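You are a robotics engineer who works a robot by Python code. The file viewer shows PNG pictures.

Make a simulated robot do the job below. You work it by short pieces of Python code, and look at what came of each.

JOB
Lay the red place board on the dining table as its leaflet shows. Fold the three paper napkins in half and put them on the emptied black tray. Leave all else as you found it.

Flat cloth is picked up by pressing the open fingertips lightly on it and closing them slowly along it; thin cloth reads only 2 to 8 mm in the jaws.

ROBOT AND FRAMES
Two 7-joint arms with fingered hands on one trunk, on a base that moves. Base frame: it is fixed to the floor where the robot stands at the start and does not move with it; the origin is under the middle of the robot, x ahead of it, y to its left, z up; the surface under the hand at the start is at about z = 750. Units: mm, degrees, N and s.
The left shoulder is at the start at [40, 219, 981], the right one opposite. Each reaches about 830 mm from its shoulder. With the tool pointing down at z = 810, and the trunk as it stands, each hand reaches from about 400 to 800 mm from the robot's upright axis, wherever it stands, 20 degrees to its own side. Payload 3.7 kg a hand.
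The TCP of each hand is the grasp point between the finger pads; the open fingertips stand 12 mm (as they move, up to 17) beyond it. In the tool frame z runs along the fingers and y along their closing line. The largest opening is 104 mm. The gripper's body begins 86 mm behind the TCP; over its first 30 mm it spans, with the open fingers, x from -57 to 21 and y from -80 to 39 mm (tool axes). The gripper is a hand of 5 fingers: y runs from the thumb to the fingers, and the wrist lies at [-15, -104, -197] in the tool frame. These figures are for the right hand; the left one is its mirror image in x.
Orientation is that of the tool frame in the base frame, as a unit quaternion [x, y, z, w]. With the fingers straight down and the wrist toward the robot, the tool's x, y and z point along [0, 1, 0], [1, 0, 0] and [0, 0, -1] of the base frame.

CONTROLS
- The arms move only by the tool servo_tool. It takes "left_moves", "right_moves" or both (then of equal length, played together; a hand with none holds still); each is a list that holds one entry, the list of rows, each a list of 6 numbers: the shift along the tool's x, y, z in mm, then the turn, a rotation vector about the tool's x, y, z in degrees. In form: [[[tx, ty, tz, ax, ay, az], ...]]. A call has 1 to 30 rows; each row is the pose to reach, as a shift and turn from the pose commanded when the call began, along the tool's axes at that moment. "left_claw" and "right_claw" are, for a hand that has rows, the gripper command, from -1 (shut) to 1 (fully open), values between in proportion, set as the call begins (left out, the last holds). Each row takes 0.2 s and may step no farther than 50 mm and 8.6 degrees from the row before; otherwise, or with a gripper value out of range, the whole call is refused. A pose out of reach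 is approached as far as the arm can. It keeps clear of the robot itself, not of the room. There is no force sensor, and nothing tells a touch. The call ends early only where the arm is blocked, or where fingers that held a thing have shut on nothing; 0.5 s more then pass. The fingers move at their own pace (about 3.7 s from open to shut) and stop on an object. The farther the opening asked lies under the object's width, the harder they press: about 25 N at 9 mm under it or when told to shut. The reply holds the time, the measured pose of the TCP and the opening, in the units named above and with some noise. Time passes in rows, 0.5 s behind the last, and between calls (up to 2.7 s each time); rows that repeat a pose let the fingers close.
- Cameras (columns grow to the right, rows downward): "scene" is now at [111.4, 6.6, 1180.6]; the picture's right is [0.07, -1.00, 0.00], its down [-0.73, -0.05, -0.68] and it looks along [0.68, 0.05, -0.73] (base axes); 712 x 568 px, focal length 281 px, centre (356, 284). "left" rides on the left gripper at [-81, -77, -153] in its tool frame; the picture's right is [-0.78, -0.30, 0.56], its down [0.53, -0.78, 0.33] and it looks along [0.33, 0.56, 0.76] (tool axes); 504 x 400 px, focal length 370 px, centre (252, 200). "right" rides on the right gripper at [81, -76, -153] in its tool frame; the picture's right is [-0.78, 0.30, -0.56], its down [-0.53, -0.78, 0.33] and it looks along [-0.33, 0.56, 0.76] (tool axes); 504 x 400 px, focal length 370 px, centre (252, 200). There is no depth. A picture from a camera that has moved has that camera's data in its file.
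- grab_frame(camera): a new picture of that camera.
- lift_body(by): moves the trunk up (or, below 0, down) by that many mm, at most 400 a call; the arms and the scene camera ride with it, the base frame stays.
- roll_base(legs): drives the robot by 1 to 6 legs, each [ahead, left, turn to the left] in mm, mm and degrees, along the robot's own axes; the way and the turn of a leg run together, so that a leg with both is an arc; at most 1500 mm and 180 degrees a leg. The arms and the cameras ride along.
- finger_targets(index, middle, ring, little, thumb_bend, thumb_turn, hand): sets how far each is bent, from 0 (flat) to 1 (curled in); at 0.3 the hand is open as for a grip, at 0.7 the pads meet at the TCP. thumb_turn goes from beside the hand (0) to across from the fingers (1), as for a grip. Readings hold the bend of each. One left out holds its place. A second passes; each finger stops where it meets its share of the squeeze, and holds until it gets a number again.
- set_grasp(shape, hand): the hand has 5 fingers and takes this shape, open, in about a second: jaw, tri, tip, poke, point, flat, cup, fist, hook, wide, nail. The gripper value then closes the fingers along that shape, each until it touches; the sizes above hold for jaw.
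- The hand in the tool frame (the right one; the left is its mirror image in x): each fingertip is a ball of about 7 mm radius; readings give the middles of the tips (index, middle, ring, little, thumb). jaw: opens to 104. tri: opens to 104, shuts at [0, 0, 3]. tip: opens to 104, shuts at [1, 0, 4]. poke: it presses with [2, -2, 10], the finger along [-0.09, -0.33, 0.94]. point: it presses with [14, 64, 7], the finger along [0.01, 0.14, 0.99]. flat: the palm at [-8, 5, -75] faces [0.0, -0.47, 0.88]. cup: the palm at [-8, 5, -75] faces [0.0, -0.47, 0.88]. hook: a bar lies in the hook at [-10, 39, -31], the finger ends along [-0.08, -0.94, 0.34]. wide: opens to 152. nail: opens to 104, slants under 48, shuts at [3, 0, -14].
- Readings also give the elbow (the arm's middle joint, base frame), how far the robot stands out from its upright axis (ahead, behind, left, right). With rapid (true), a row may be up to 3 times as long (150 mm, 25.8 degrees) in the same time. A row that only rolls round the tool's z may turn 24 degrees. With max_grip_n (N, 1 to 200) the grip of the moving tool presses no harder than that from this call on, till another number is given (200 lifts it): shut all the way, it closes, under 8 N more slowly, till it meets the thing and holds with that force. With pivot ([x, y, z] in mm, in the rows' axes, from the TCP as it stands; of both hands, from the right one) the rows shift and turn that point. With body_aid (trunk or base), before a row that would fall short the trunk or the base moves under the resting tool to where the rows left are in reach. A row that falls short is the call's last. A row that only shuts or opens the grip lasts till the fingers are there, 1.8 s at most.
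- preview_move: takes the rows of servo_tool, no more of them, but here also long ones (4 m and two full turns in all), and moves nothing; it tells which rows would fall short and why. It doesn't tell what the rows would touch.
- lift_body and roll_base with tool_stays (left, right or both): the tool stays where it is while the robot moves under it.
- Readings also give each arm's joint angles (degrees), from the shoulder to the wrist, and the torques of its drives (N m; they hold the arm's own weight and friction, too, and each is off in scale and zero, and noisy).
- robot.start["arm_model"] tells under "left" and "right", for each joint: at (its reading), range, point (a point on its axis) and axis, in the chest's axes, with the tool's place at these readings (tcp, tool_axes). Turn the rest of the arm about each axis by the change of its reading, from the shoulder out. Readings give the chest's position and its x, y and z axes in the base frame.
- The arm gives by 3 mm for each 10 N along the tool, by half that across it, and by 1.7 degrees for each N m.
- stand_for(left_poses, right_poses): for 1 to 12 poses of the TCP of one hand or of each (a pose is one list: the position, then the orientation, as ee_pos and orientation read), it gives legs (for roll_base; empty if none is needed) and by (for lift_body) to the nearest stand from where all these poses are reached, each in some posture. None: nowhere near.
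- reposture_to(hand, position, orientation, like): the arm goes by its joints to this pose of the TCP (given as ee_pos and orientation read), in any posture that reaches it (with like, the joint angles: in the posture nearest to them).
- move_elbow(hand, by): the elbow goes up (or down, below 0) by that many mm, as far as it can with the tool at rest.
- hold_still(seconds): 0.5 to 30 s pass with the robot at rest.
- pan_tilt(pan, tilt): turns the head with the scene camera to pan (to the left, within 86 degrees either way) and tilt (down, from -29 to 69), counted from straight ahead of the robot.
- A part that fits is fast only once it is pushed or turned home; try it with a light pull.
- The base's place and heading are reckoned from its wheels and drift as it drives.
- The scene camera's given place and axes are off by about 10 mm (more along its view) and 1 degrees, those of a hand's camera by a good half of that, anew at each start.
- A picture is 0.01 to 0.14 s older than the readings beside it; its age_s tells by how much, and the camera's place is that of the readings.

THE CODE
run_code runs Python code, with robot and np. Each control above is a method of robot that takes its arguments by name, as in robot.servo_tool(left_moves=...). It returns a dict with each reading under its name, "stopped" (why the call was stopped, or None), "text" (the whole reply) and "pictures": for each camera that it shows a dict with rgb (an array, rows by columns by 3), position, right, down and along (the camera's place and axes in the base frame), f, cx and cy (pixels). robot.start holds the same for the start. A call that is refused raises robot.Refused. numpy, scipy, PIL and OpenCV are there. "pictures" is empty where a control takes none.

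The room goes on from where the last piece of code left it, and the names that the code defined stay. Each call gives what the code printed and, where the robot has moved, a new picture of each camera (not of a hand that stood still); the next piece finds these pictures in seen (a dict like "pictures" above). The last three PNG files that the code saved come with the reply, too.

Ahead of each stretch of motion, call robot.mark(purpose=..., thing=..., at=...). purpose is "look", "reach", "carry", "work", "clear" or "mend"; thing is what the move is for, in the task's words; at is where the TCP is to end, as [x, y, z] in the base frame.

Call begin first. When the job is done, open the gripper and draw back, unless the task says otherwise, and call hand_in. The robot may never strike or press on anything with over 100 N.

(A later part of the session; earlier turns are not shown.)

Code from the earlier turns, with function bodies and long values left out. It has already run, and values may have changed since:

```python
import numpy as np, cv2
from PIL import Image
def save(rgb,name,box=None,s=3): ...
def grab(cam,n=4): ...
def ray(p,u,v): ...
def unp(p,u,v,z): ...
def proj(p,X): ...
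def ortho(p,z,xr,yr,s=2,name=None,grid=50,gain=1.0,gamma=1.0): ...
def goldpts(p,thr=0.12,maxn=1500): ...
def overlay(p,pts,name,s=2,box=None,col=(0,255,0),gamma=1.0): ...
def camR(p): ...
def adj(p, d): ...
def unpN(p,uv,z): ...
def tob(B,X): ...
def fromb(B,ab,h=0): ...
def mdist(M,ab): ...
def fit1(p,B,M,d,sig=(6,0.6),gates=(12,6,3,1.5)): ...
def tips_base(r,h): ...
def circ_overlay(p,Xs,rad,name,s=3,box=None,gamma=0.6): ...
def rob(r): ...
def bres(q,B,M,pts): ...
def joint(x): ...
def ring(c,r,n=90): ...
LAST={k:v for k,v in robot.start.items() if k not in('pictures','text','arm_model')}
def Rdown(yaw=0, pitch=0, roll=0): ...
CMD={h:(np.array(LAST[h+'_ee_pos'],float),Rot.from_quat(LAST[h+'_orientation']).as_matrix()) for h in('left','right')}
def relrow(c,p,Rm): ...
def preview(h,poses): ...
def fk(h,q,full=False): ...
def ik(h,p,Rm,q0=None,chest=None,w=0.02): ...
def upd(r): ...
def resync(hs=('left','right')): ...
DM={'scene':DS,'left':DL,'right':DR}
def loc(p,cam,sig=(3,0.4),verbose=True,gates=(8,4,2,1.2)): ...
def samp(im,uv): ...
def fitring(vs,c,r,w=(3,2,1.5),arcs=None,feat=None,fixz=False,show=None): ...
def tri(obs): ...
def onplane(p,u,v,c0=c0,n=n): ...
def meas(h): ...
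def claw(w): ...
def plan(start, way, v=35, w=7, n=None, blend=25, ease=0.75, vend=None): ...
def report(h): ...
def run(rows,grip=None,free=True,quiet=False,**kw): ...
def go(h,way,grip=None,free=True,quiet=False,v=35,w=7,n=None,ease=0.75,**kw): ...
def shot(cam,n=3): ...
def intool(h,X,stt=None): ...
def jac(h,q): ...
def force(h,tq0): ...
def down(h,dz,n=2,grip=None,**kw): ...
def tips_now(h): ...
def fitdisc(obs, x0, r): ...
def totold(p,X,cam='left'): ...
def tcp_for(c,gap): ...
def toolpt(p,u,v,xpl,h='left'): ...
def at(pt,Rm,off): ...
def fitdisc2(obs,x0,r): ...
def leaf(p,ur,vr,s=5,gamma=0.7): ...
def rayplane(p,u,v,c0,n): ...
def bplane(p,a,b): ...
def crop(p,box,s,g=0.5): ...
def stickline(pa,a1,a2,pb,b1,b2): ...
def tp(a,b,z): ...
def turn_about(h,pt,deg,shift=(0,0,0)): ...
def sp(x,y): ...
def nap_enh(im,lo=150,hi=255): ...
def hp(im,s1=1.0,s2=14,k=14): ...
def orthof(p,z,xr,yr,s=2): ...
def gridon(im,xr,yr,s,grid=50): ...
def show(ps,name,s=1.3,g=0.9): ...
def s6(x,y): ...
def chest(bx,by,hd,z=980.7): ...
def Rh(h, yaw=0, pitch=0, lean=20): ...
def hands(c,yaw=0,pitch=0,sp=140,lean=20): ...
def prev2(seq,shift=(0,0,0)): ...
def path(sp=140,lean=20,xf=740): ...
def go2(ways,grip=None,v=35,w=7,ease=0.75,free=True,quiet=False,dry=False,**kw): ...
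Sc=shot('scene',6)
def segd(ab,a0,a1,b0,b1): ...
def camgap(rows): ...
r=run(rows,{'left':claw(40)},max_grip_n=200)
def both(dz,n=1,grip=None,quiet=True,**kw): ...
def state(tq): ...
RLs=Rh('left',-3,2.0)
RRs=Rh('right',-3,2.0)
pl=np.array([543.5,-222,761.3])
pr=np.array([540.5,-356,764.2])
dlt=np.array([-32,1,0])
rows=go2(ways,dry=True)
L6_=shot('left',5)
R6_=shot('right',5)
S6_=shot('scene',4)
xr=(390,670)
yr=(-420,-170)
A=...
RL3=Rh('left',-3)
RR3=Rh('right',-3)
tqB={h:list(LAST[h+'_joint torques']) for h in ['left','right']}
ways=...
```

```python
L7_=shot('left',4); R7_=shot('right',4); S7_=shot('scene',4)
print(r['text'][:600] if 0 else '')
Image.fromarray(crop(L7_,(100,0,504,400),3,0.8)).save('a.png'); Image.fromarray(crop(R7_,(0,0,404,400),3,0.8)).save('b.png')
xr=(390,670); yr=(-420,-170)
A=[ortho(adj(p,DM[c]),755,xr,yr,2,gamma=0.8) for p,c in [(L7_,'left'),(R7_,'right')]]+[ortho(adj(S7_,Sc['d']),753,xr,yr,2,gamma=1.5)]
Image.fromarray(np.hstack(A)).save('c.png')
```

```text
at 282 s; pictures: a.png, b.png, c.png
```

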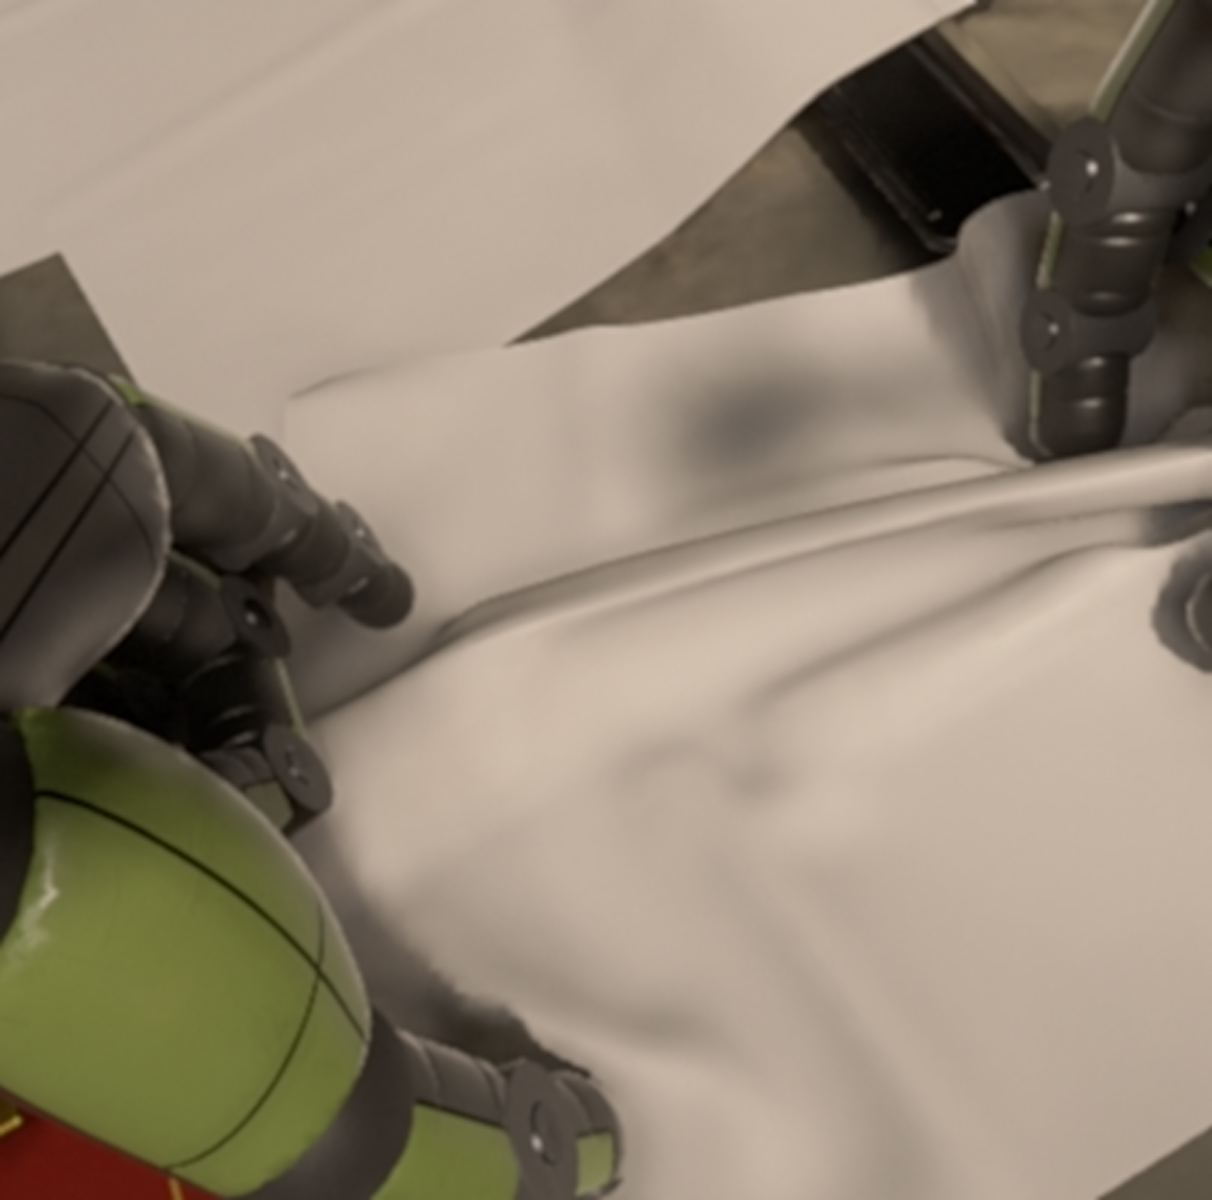

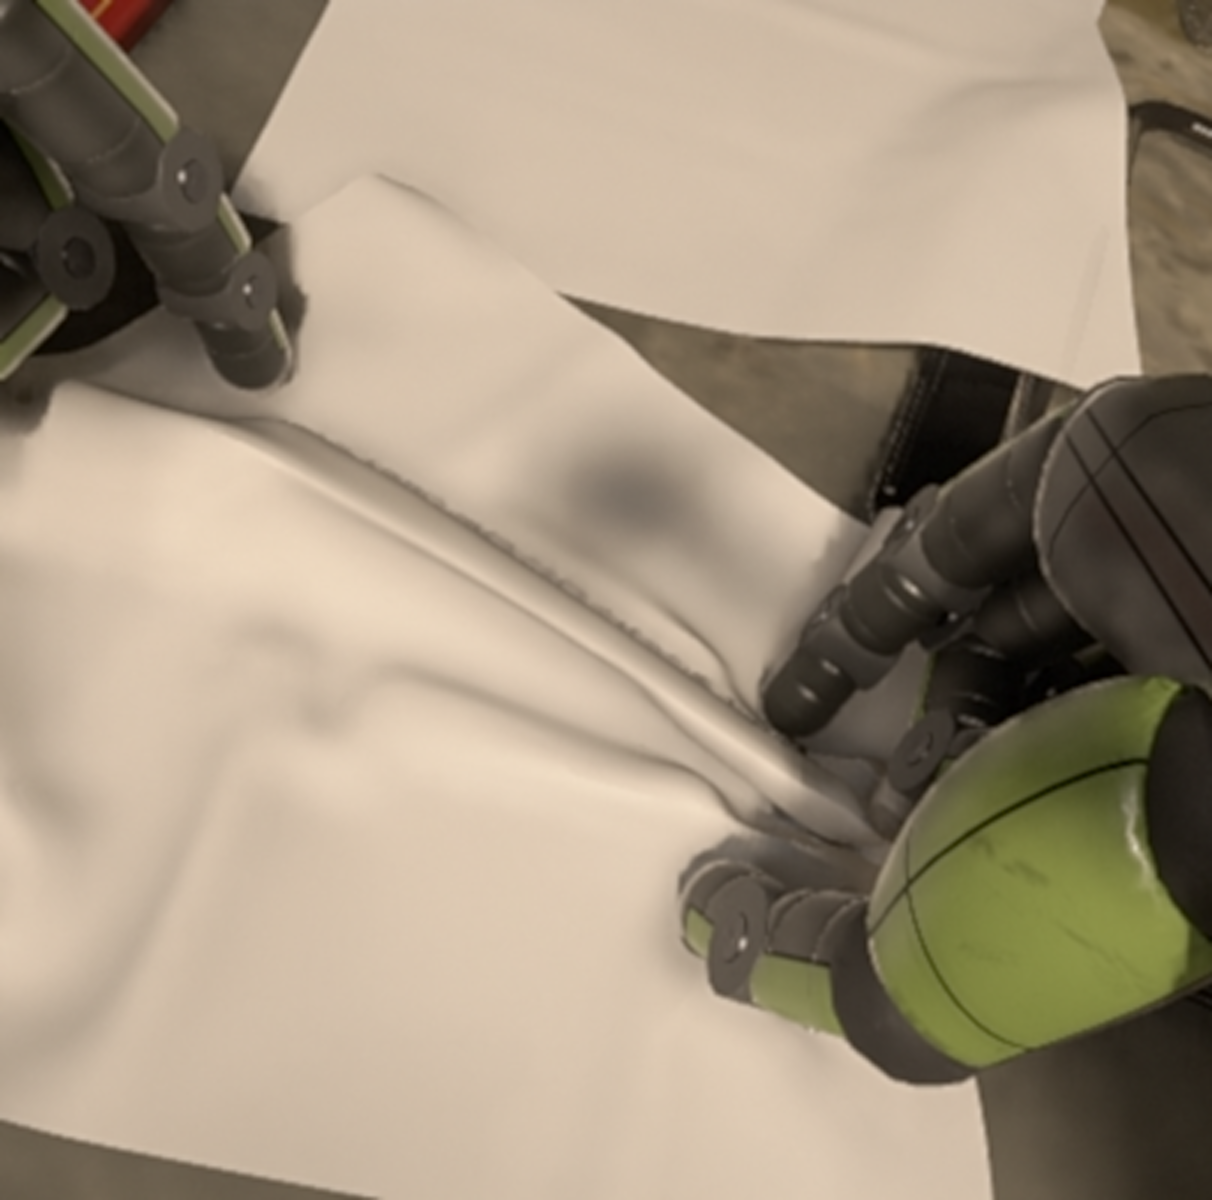

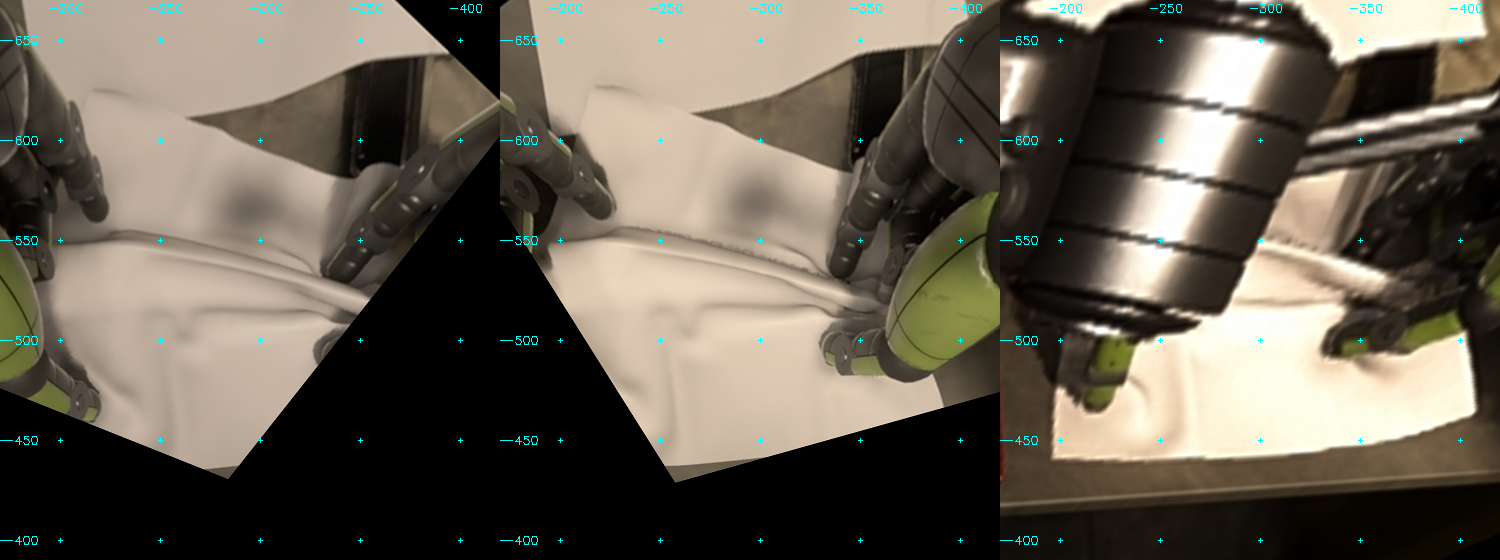

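```python
robot.mark(purpose='mend',thing='paper napkin (smooth it flat)',at=[512,-338,764])
pl=np.array([516,-214,759.0]); pr=np.array([516,-338,762.3])
run({'left':[(pl,RL3)],'right':[(pr,RR3)]},free=False,quiet=True)
run({'left':[(pl,RL3)]*6,'right':[(pr+[0,0,-0.1*i],RR3) for i in range(6)]},{'right':claw(74)},free=False,quiet=True); state(tqB)
L8_=shot('left',2); R8_=shot('right',2)
```

```text
l z 761.9 err [ 0.7 -0.4  2.9] F [ 0.2 -1.5  7.9] w 80.3 tips [[564.2, -218.7, 757.8], [469.4, -214.3, 759.5]]
r z 764.9 err [-0.1  0.5  3.1] F [0.2 0.2 6.6] w 31.6 tips [[535.1, -336.4, 762.8], [492.7, -333.3, 762.6]]
at 285 s; pictures: scene
```

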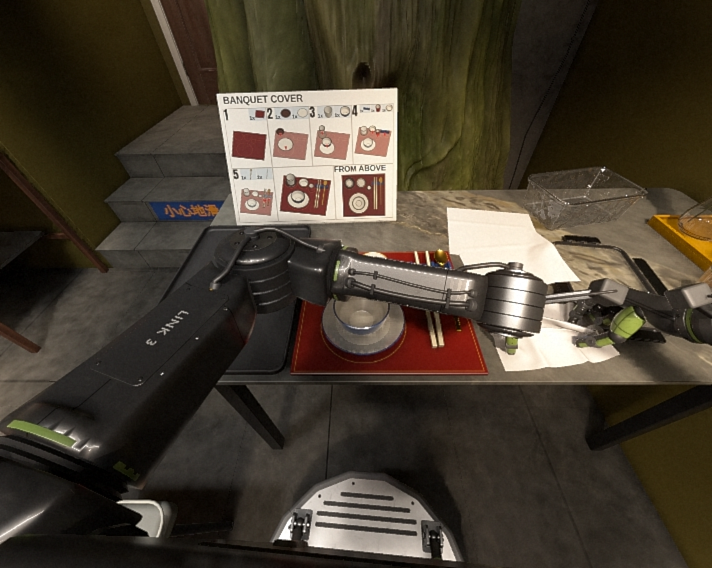

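```python
S8_=shot('scene',4)
show([L8_,R8_],'a.png',1.7,0.8)
Image.fromarray(np.hstack([crop(S7_,(480,270,680,410),4,1.6),crop(S8_,(480,270,680,410),4,1.6)])).save('b.png')
print(LAST['right_bend'],LAST['right_fingertips'],LAST['left_bend'])
```

```text
[0.61, 0.97, 0.98, 1.0, 0.57, 1.0] [[1.3, 19.1, 2.8], [-7.9, -4.7, -53.4], [-25.3, -5.7, -59.8], [-36.6, -7.1, -65.8], [2.0, -23.4, 3.1]] [0.39, 0.93, 0.95, 0.96, 0.39, 0.99]
at 285 s; pictures: a.png, b.png
```

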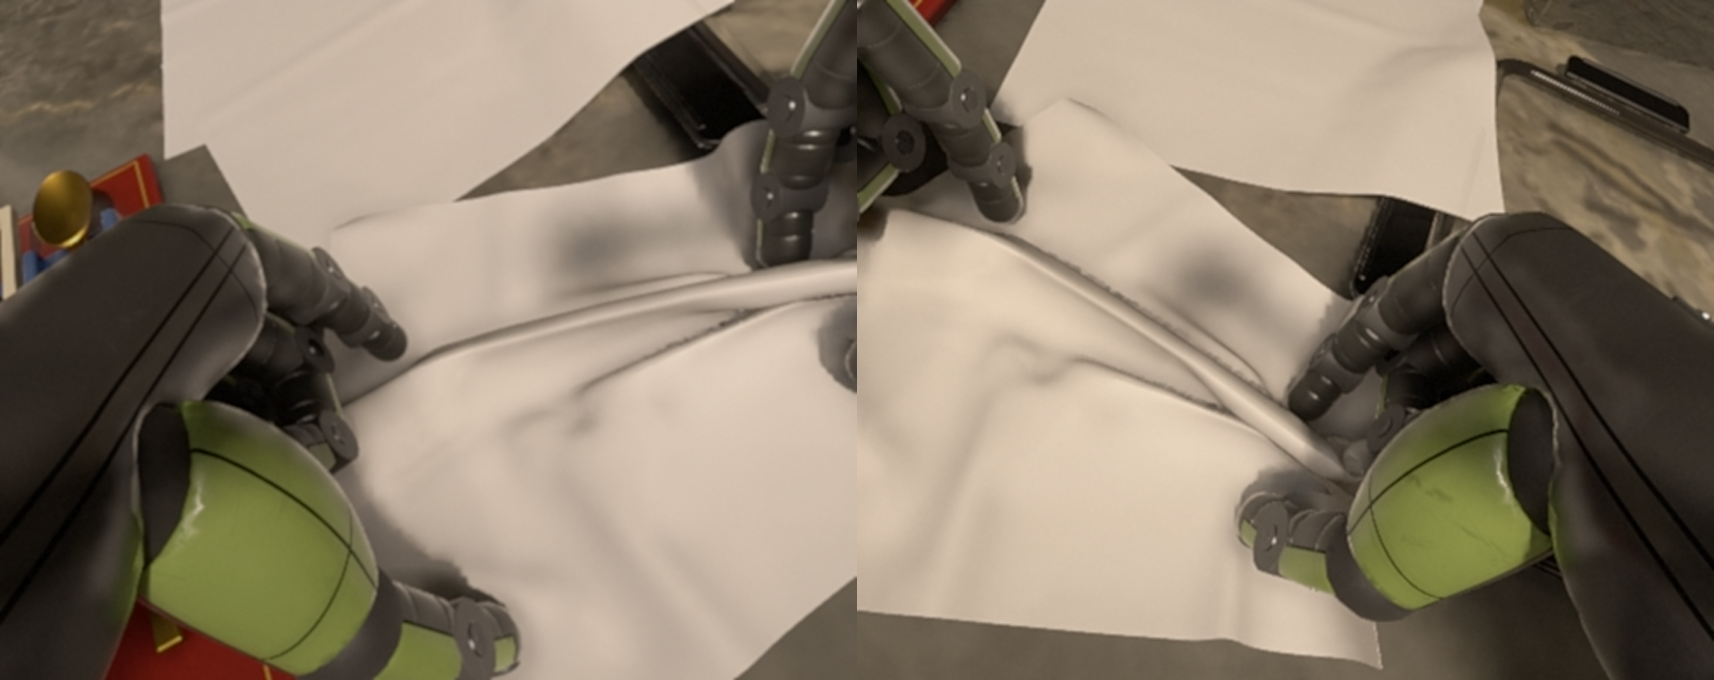

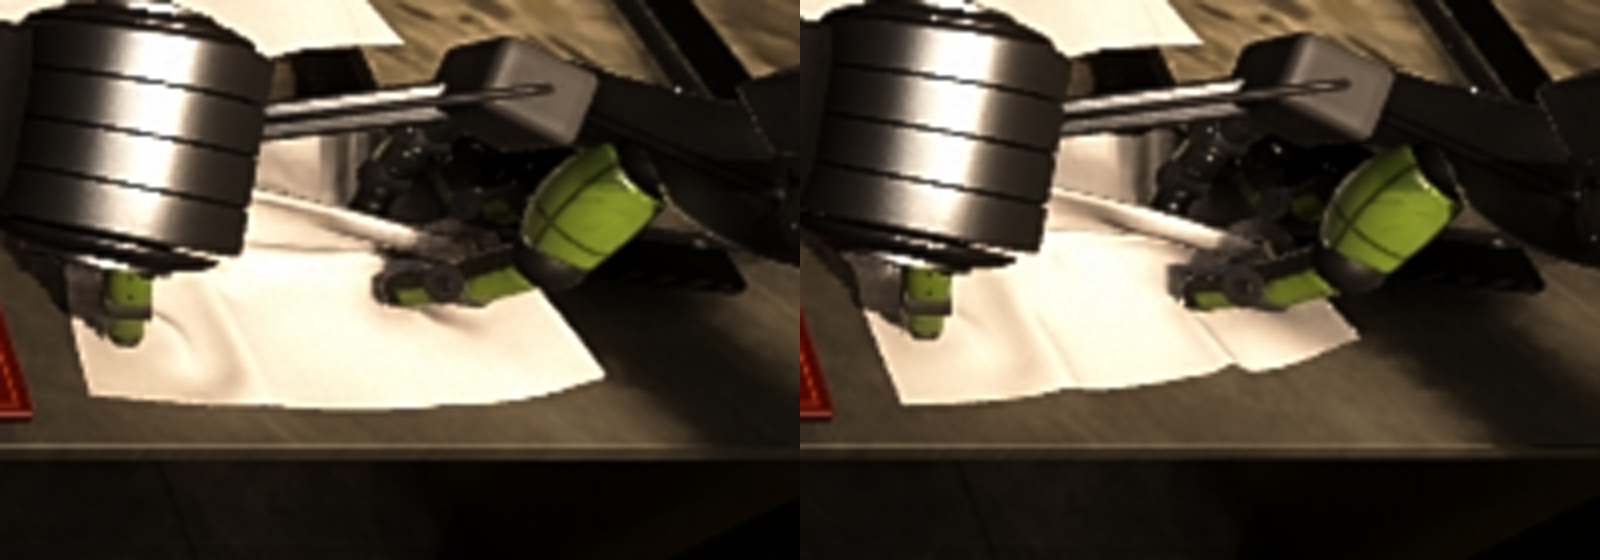

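```python
g=robot.grab_frame(camera='right'); print(g['text'][:1500])
```

```text
taken
at 285 s; pictures: none, as the robot has not moved
```

```python
pl=np.array([516,-214,760.2]); pr=np.array([515,-338,762.8])
run({'left':[(pl,RL3)]*6,'right':[(pr+[-1.0*i,0,-0.1*i],RR3) for i in range(6)]},{'right':1},free=False,quiet=True); state(tqB)
L8_=shot('left',1); R8_=shot('right',1); print(LAST['right_bend'])
show([L8_,R8_],'a.png',1.7,0.8)
```

```text
l z 761.9 err [1.6 0.  1.7] F [-1.2 -0.1  6.2] w 79.6 tips [[565.1, -218.3, 757.9], [468.4, -211.2, 760.3]]
r z 762.3 err [ 0.5 -0.1  0. ] F [ 1.3 -0.2  0.6] w 97.9 tips [[570.4, -341.9, 760.4], [451.1, -334.4, 760.7]]
[0.29, 0.93, 0.95, 0.96, 0.34, 0.97]
at 288 s; pictures: scene, right, a.png
```

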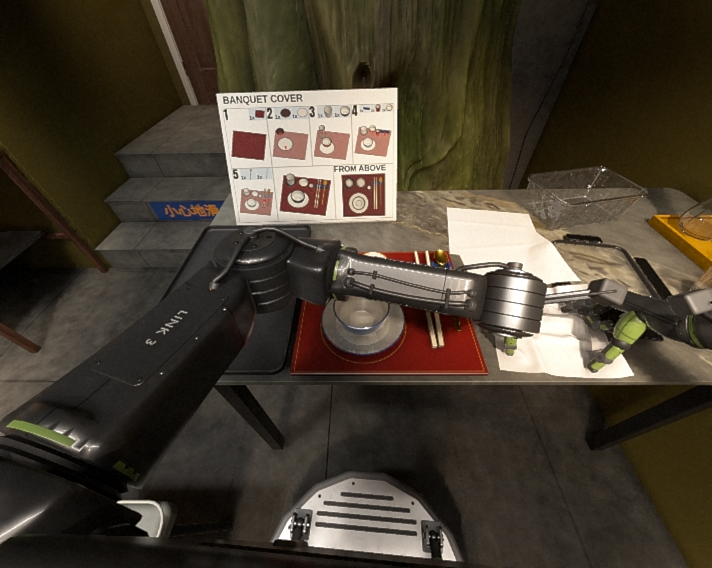

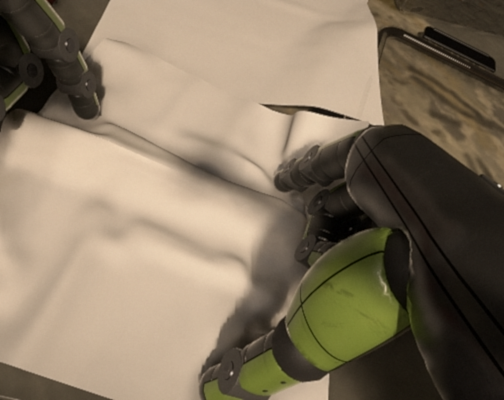

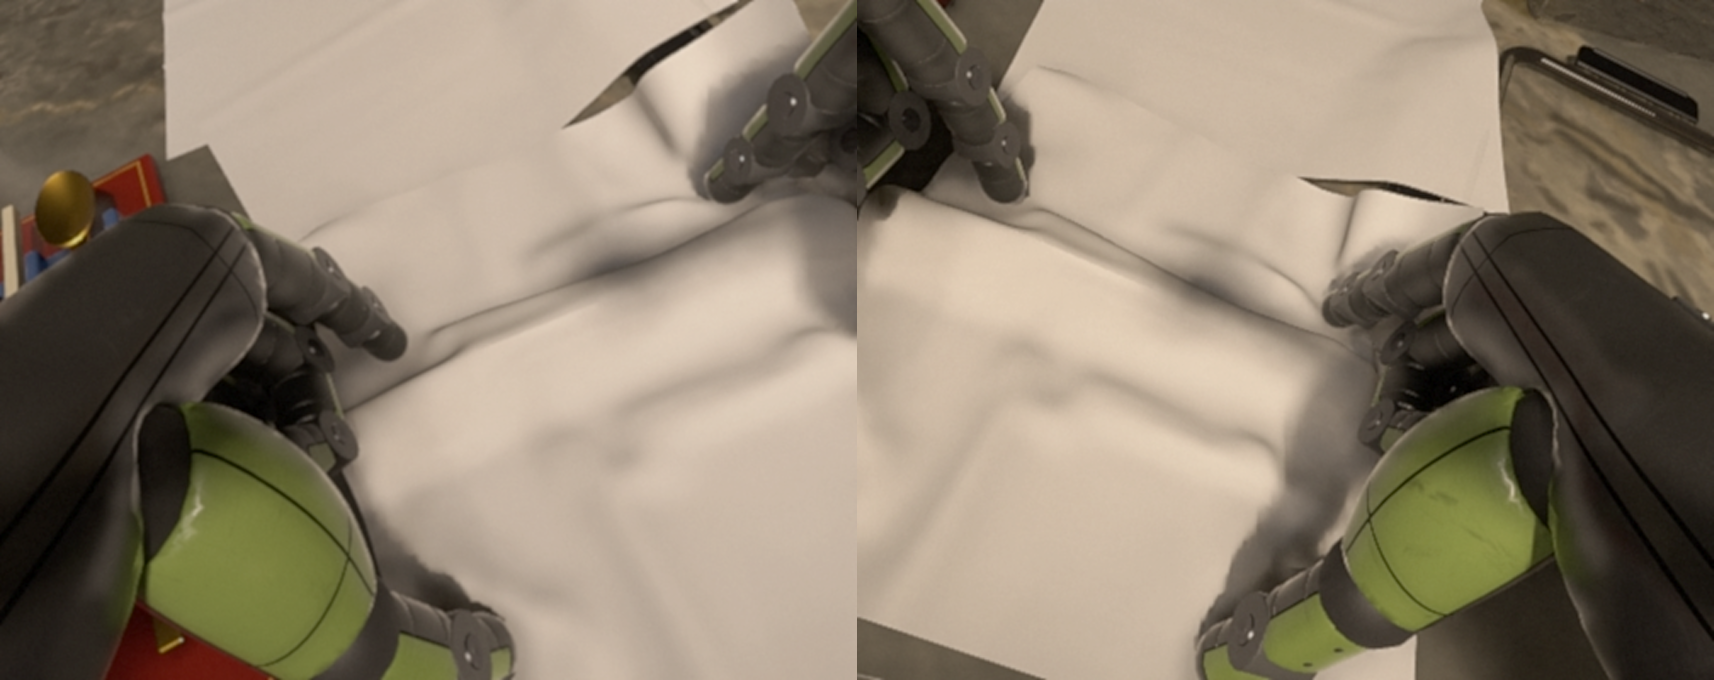

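```python
L8_=shot('left',4); R8_=shot('right',4); S8_=shot('scene',4)
xr=(390,670); yr=(-420,-170)
A=[ortho(adj(p,DM[c]),755,xr,yr,2,gamma=0.8) for p,c in [(L8_,'left'),(R8_,'right')]]+[ortho(adj(S8_,Sc['d']),753,xr,yr,2,gamma=1.5)]
Image.fromarray(np.hstack(A)).save('c.png')
```

```text
at 296 s; pictures: c.png
```

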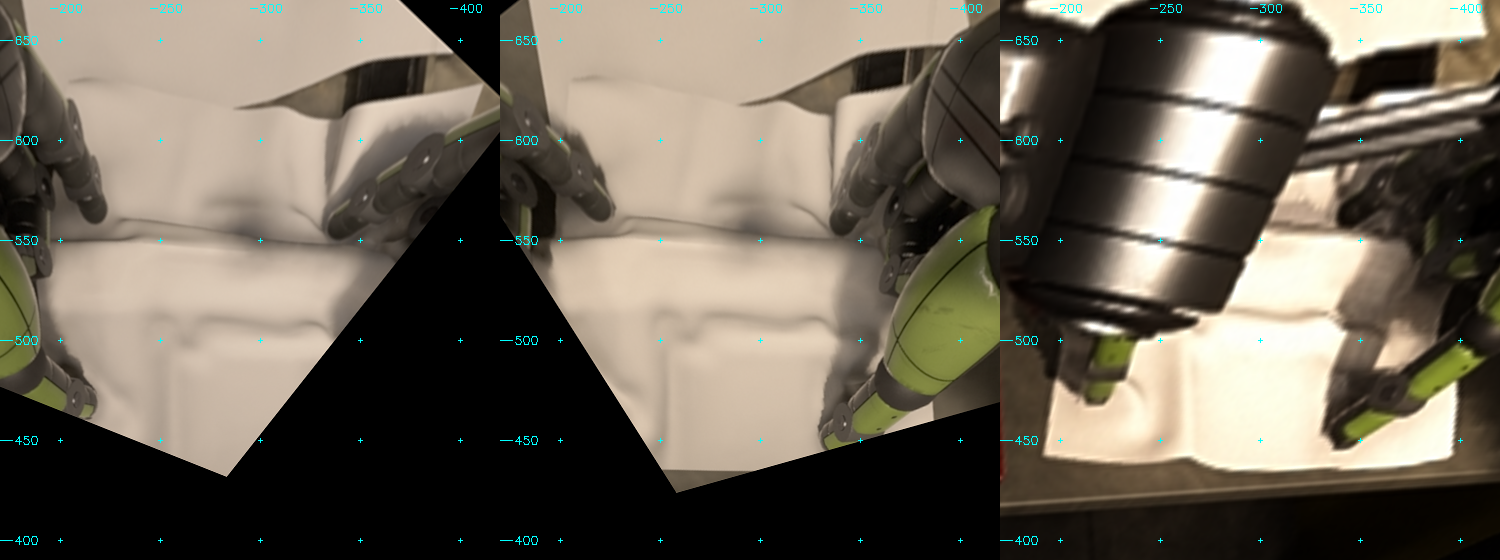

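```python
robot.mark(purpose='mend',thing='paper napkin (smooth it flat)',at=[507,-335,763])
ways={'left':[(np.array([516,-214,776.]),RL3,8)],'right':[(np.array([511,-338,778.]),RR3,8)]}
go2(ways,quiet=True,ease=0.4,free=False)
RL4=Rh('left',-2,0.6); RR4=Rh('right',-2,0.2)
ways={'left':[(np.array([526,-216,775.]),RL4,1.5)],'right':[(np.array([529,-332,777.]),RR4,2.7)]}
go2(ways,grip={'left':claw(60),'right':claw(60)},quiet=True,ease=0.4,free=False)
for h in ['left','right']: print(meas(h)[0],LAST[h+'_width'],LAST[h+'_fingertips'],tips_base(LAST,h)[[0,4]].round(1))
```

```text
[ 527.  -216.2  773.5] 59.3 [[-0.2, 36.2, 3.7], [9.3, -3.5, -47.7], [24.7, -7.0, -56.2], [35.7, -7.8, -60.6], [0.2, -37.5, 2.4]] [[ 563.2 -219.   770.6]
 [ 489.5 -215.5  770.7]]
[ 529.2 -331.8  775.6] 60.1 [[-0.4, 37.3, 4.8], [-9.8, -3.6, -46.9], [-24.9, -7.5, -55.4], [-35.7, -8.0, -60.8], [-0.3, -37.9, 3.0]] [[ 566.6 -332.   771.2]
 [ 491.4 -329.6  772.4]]
at 301 s; pictures: scene, right, left
```

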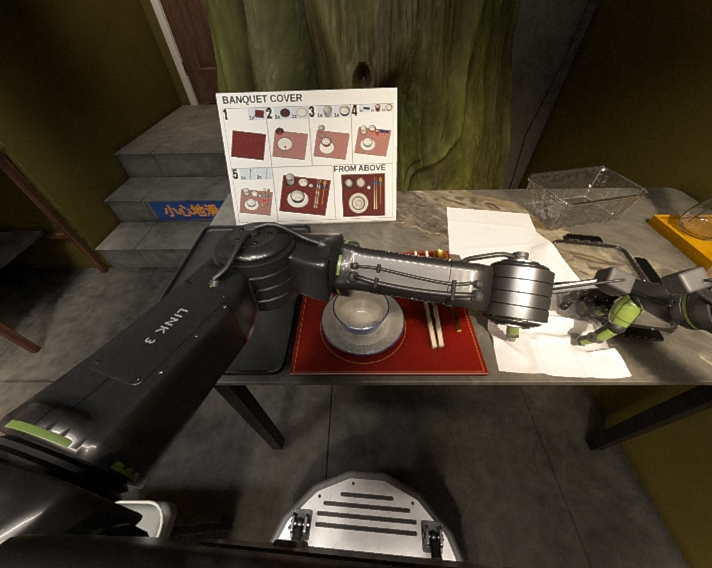

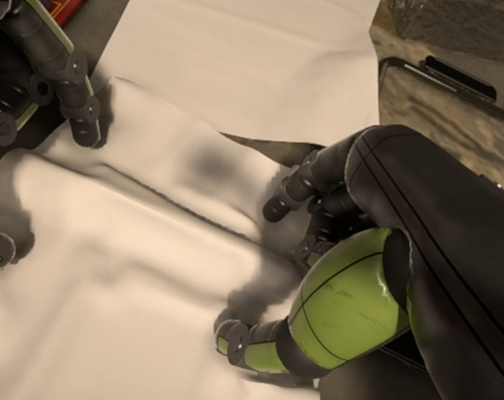

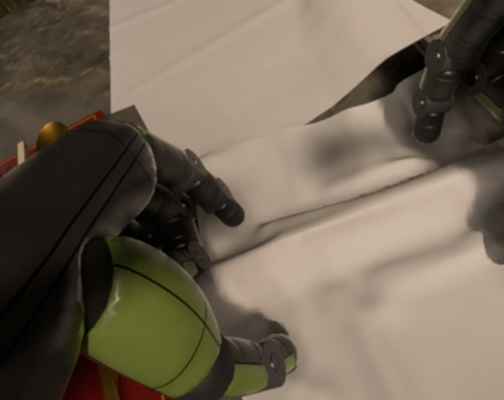

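```python
tqB={h:list(LAST[h+'_joint torques']) for h in ['left','right']}
RR4=Rh('right',-2,0.8)
pl=np.array([527,-216,758.8]); pr=np.array([530,-332,762.8])
go2({'left':[(pl,RL4,6)],'right':[(pr,RR4,6)]},quiet=True,ease=0.5,free=False); state(tqB)
n=8
RL5=Rh('left',0,0.3); RR5=Rh('right',0,0.0)
rows={'left':plan((pl,RL4),[(pl+[-32,0,-1.2],RL5)],n=n,ease=0.2),'right':plan((pr,RR4),[(pr+[-21,0,-2.2],RR5)],n=n,ease=0.2)}
run(rows,{'left':1,'right':1},free=False,quiet=True); state(tqB)
L8_=shot('left',3); R8_=shot('right',3); S8_=shot('scene',3)
xr=(370,670); yr=(-420,-170)
A=[ortho(adj(p,DM[c]),755,xr,yr,2,gamma=0.8) for p,c in [(L8_,'left'),(R8_,'right')]]+[ortho(adj(S8_,Sc['d']),753,xr,yr,2,gamma=1.5)]
Image.fromarray(np.hstack(A)).save('c.png')
```

```text
l z 762.5 err [1.  0.7 3.7] F [-1.6  2.4  9.9] w 60.5 tips [[564.1, -218.1, 759.4], [488.7, -216.0, 759.6]]
r z 765.4 err [-1.  -0.6  2.6] F [-0.6 -0.5  6.7] w 60.1 tips [[566.4, -332.7, 761.3], [491.3, -329.8, 762.5]]
l z 760.2 err [2.  0.2 2.6] F [0.4 0.5 9.3] w 88.1 tips [[555.2, -216.5, 758.6], [442.3, -217.7, 758.6]]
r z 762.0 err [-0.8  0.6  1.4] F [2.4 1.2 2.8] w 99.8 tips [[566.6, -330.7, 760.1], [448.9, -330.5, 760.0]]
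at 309 s; pictures: scene, right, left, c.png
```

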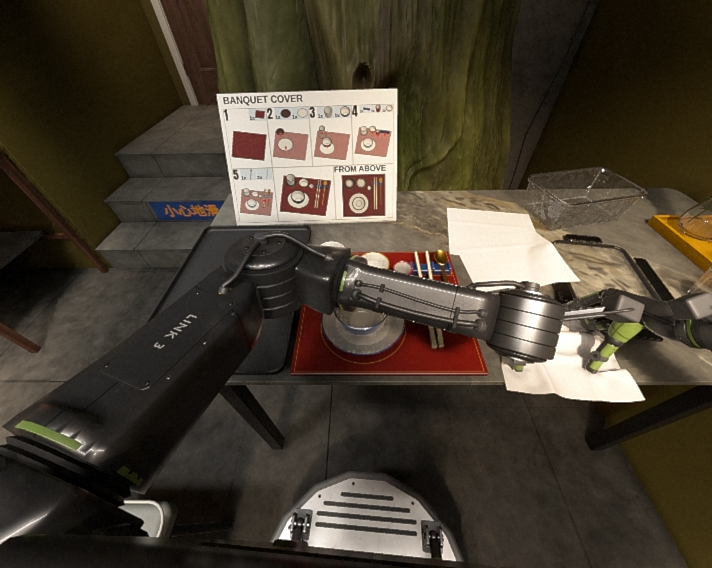

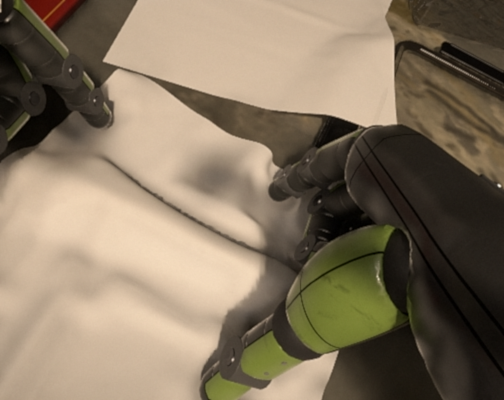

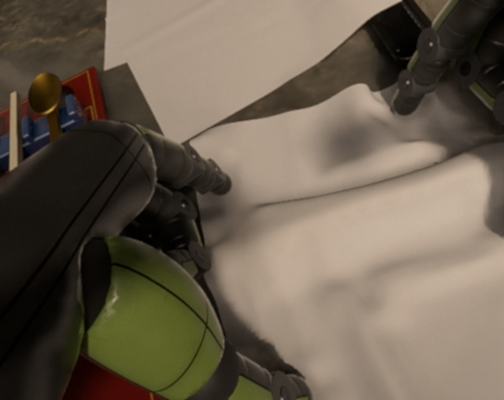

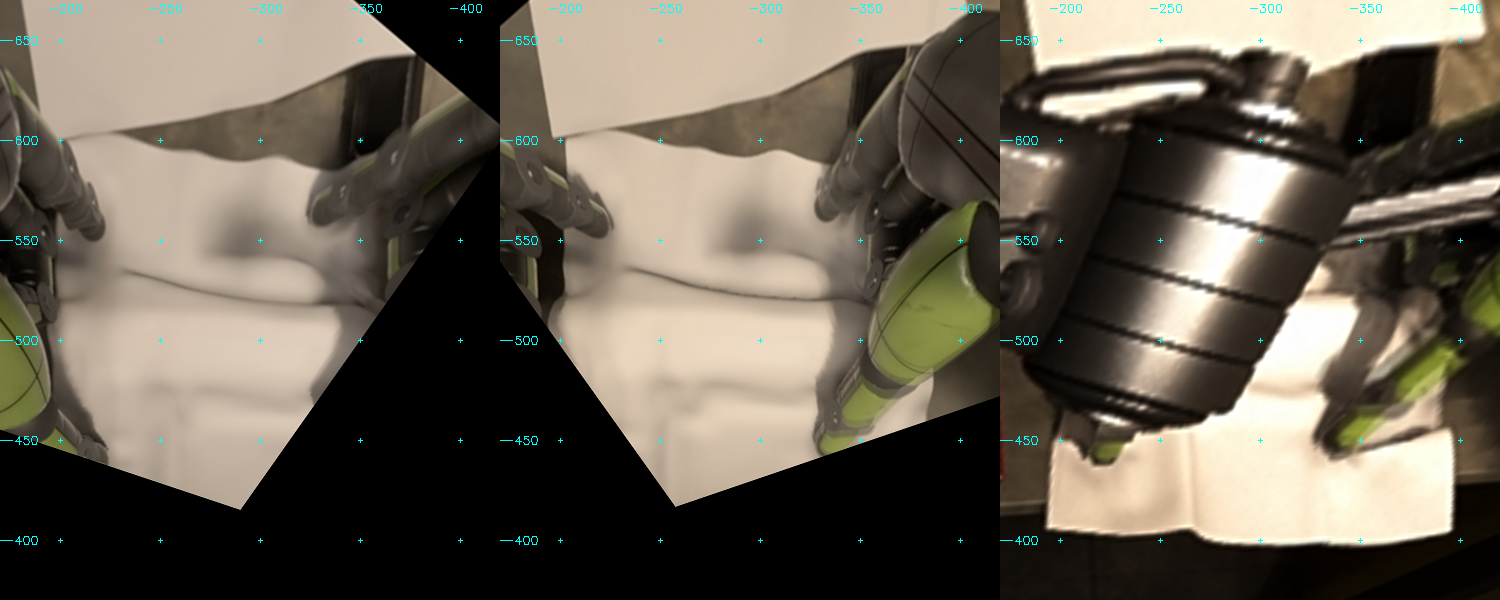

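```python
pr=CMD['right'][0].copy()
go('right',[(pr+[0,0,17],RR5,8)],quiet=True,ease=0.4,free=False)
RR6=Rh('right',0,-0.3)
go('right',[(np.array([515,-331,777.]),RR6,1.3)],grip=claw(60),quiet=True,ease=0.4,free=False)
print(LAST['right_width'],tips_base(LAST,'right')[[0,4]].round(1))
tqB['right']=list(LAST['right_joint torques'])
pr=np.array([515,-331,761.3])
go('right',[(pr,RR6,6)],quiet=True,ease=0.5,free=False); state(tqB)
run({'right':plan((pr,RR6),[(pr+[7,0,-2.6],RR6)],n=7,ease=0.2)},{'right':1},free=False,quiet=True); state(tqB)
L8_=shot('left',3); R8_=shot('right',3); S8_=shot('scene',3)
A=[ortho(adj(p,DM[c]),755,xr,yr,2,gamma=0.8) for p,c in [(L8_,'left'),(R8_,'right')]]+[ortho(adj(S8_,Sc['d']),753,xr,yr,2,gamma=1.5)]
Image.fromarray(np.hstack(A)).save('c.png')
```

```text
61.2 [[ 552.1 -329.3  771.7]
 [ 476.4 -329.   774.1]]
l z 760.2 err [0.5 0.5 2.6] F [-0.  -0.2  7.6] w 86.6 tips [[553.7, -216.3, 758.5], [439.9, -216.5, 760.4]]
r z 765.1 err [ 0.7 -0.5  3.8] F [ 0.3 -1.   8.3] w 59.7 tips [[552.2, -328.6, 761.3], [477.5, -329.5, 762.5]]
l z 760.3 err [0.5 0.3 2.7] F [ 0.3 -0.3  7.6] w 87.0 tips [[553.7, -216.3, 758.6], [439.9, -216.9, 760.4]]
r z 761.5 err [ 0.2 -0.1  2.8] F [-1.8 -0.8  8.9] w 99.8 tips [[581.3, -329.7, 760.5], [461.0, -331.6, 760.6]]
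at 325 s; pictures: scene, right, c.png
```

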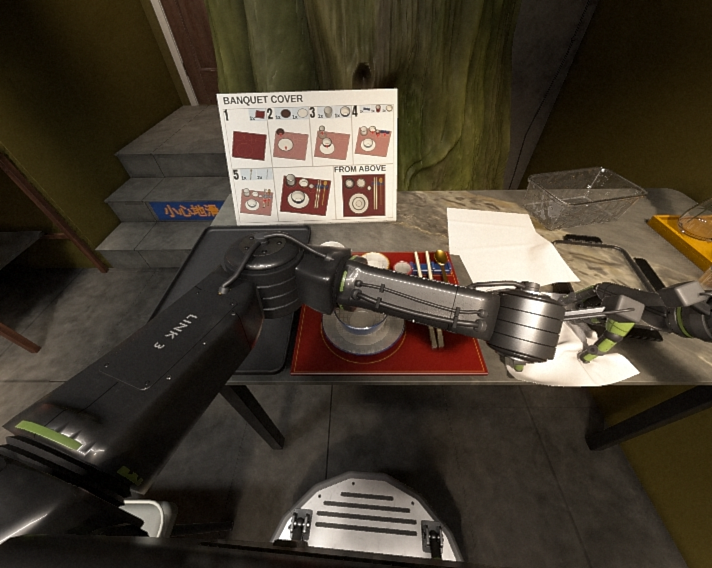

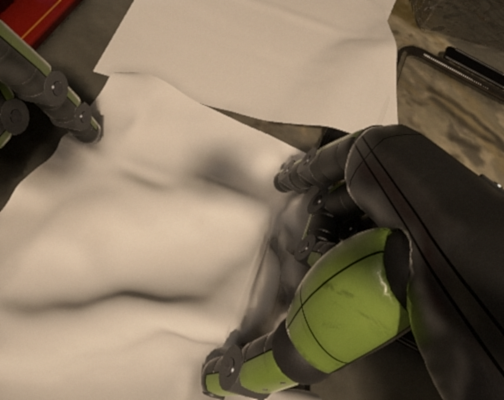

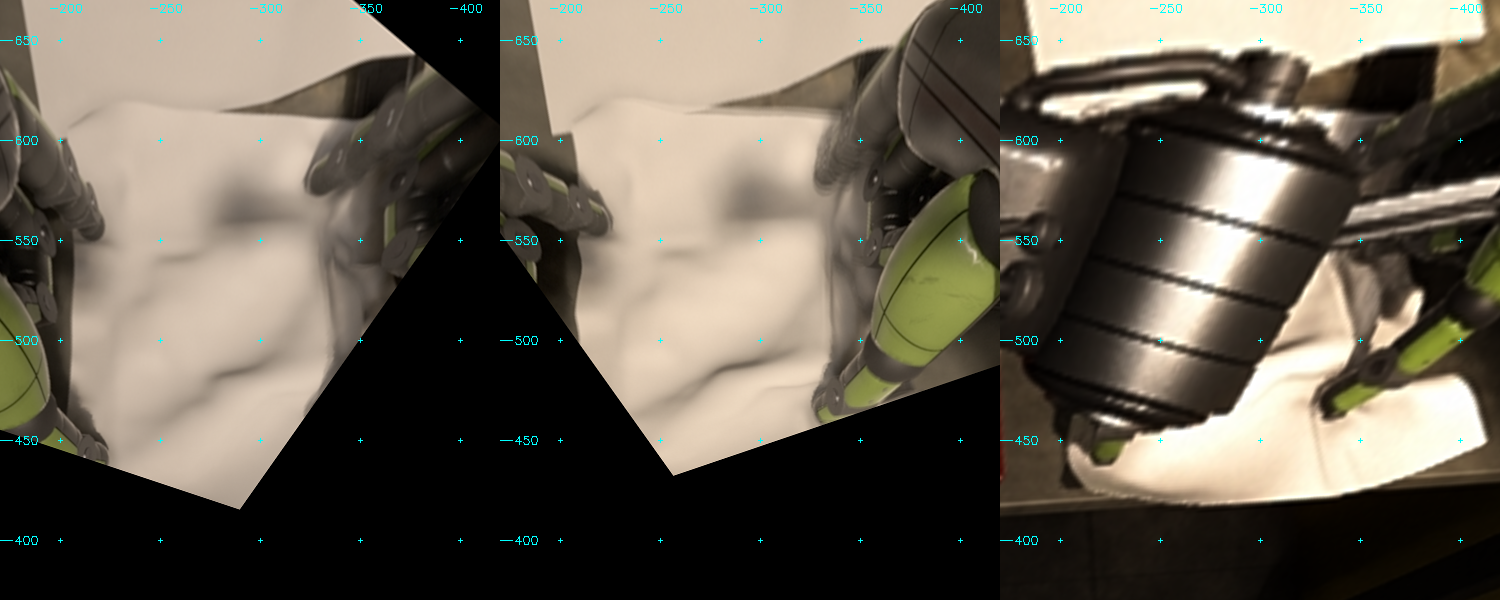

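```python
robot.mark(purpose='clear',thing='paper napkin',at=[520,-335,820])
pl=CMD['left'][0].copy(); pr=CMD['right'][0].copy()
ways={'left':[(pl+[0,0,20],RL5,10),(np.array([500,-175,835.]),Rh('left',-15,0),22)],'right':[(pr+[0,0,20],RR6,10),(np.array([500,-335,825.]),Rh('right',4,0),20)]}
rows=go2(ways,quiet=True)
L8_=shot('left',3); R8_=shot('right',3); S8_=shot('scene',3)
A=[ortho(adj(p,DM[c]),755,xr,yr,2,gamma=0.8) for p,c in [(L8_,'left'),(R8_,'right')]]+[ortho(adj(S8_,Sc['d']),753,xr,yr,2,gamma=1.5)]
Image.fromarray(np.hstack(A)).save('c.png')
```

```text
at 334 s; pictures: scene, right, left, c.png
```

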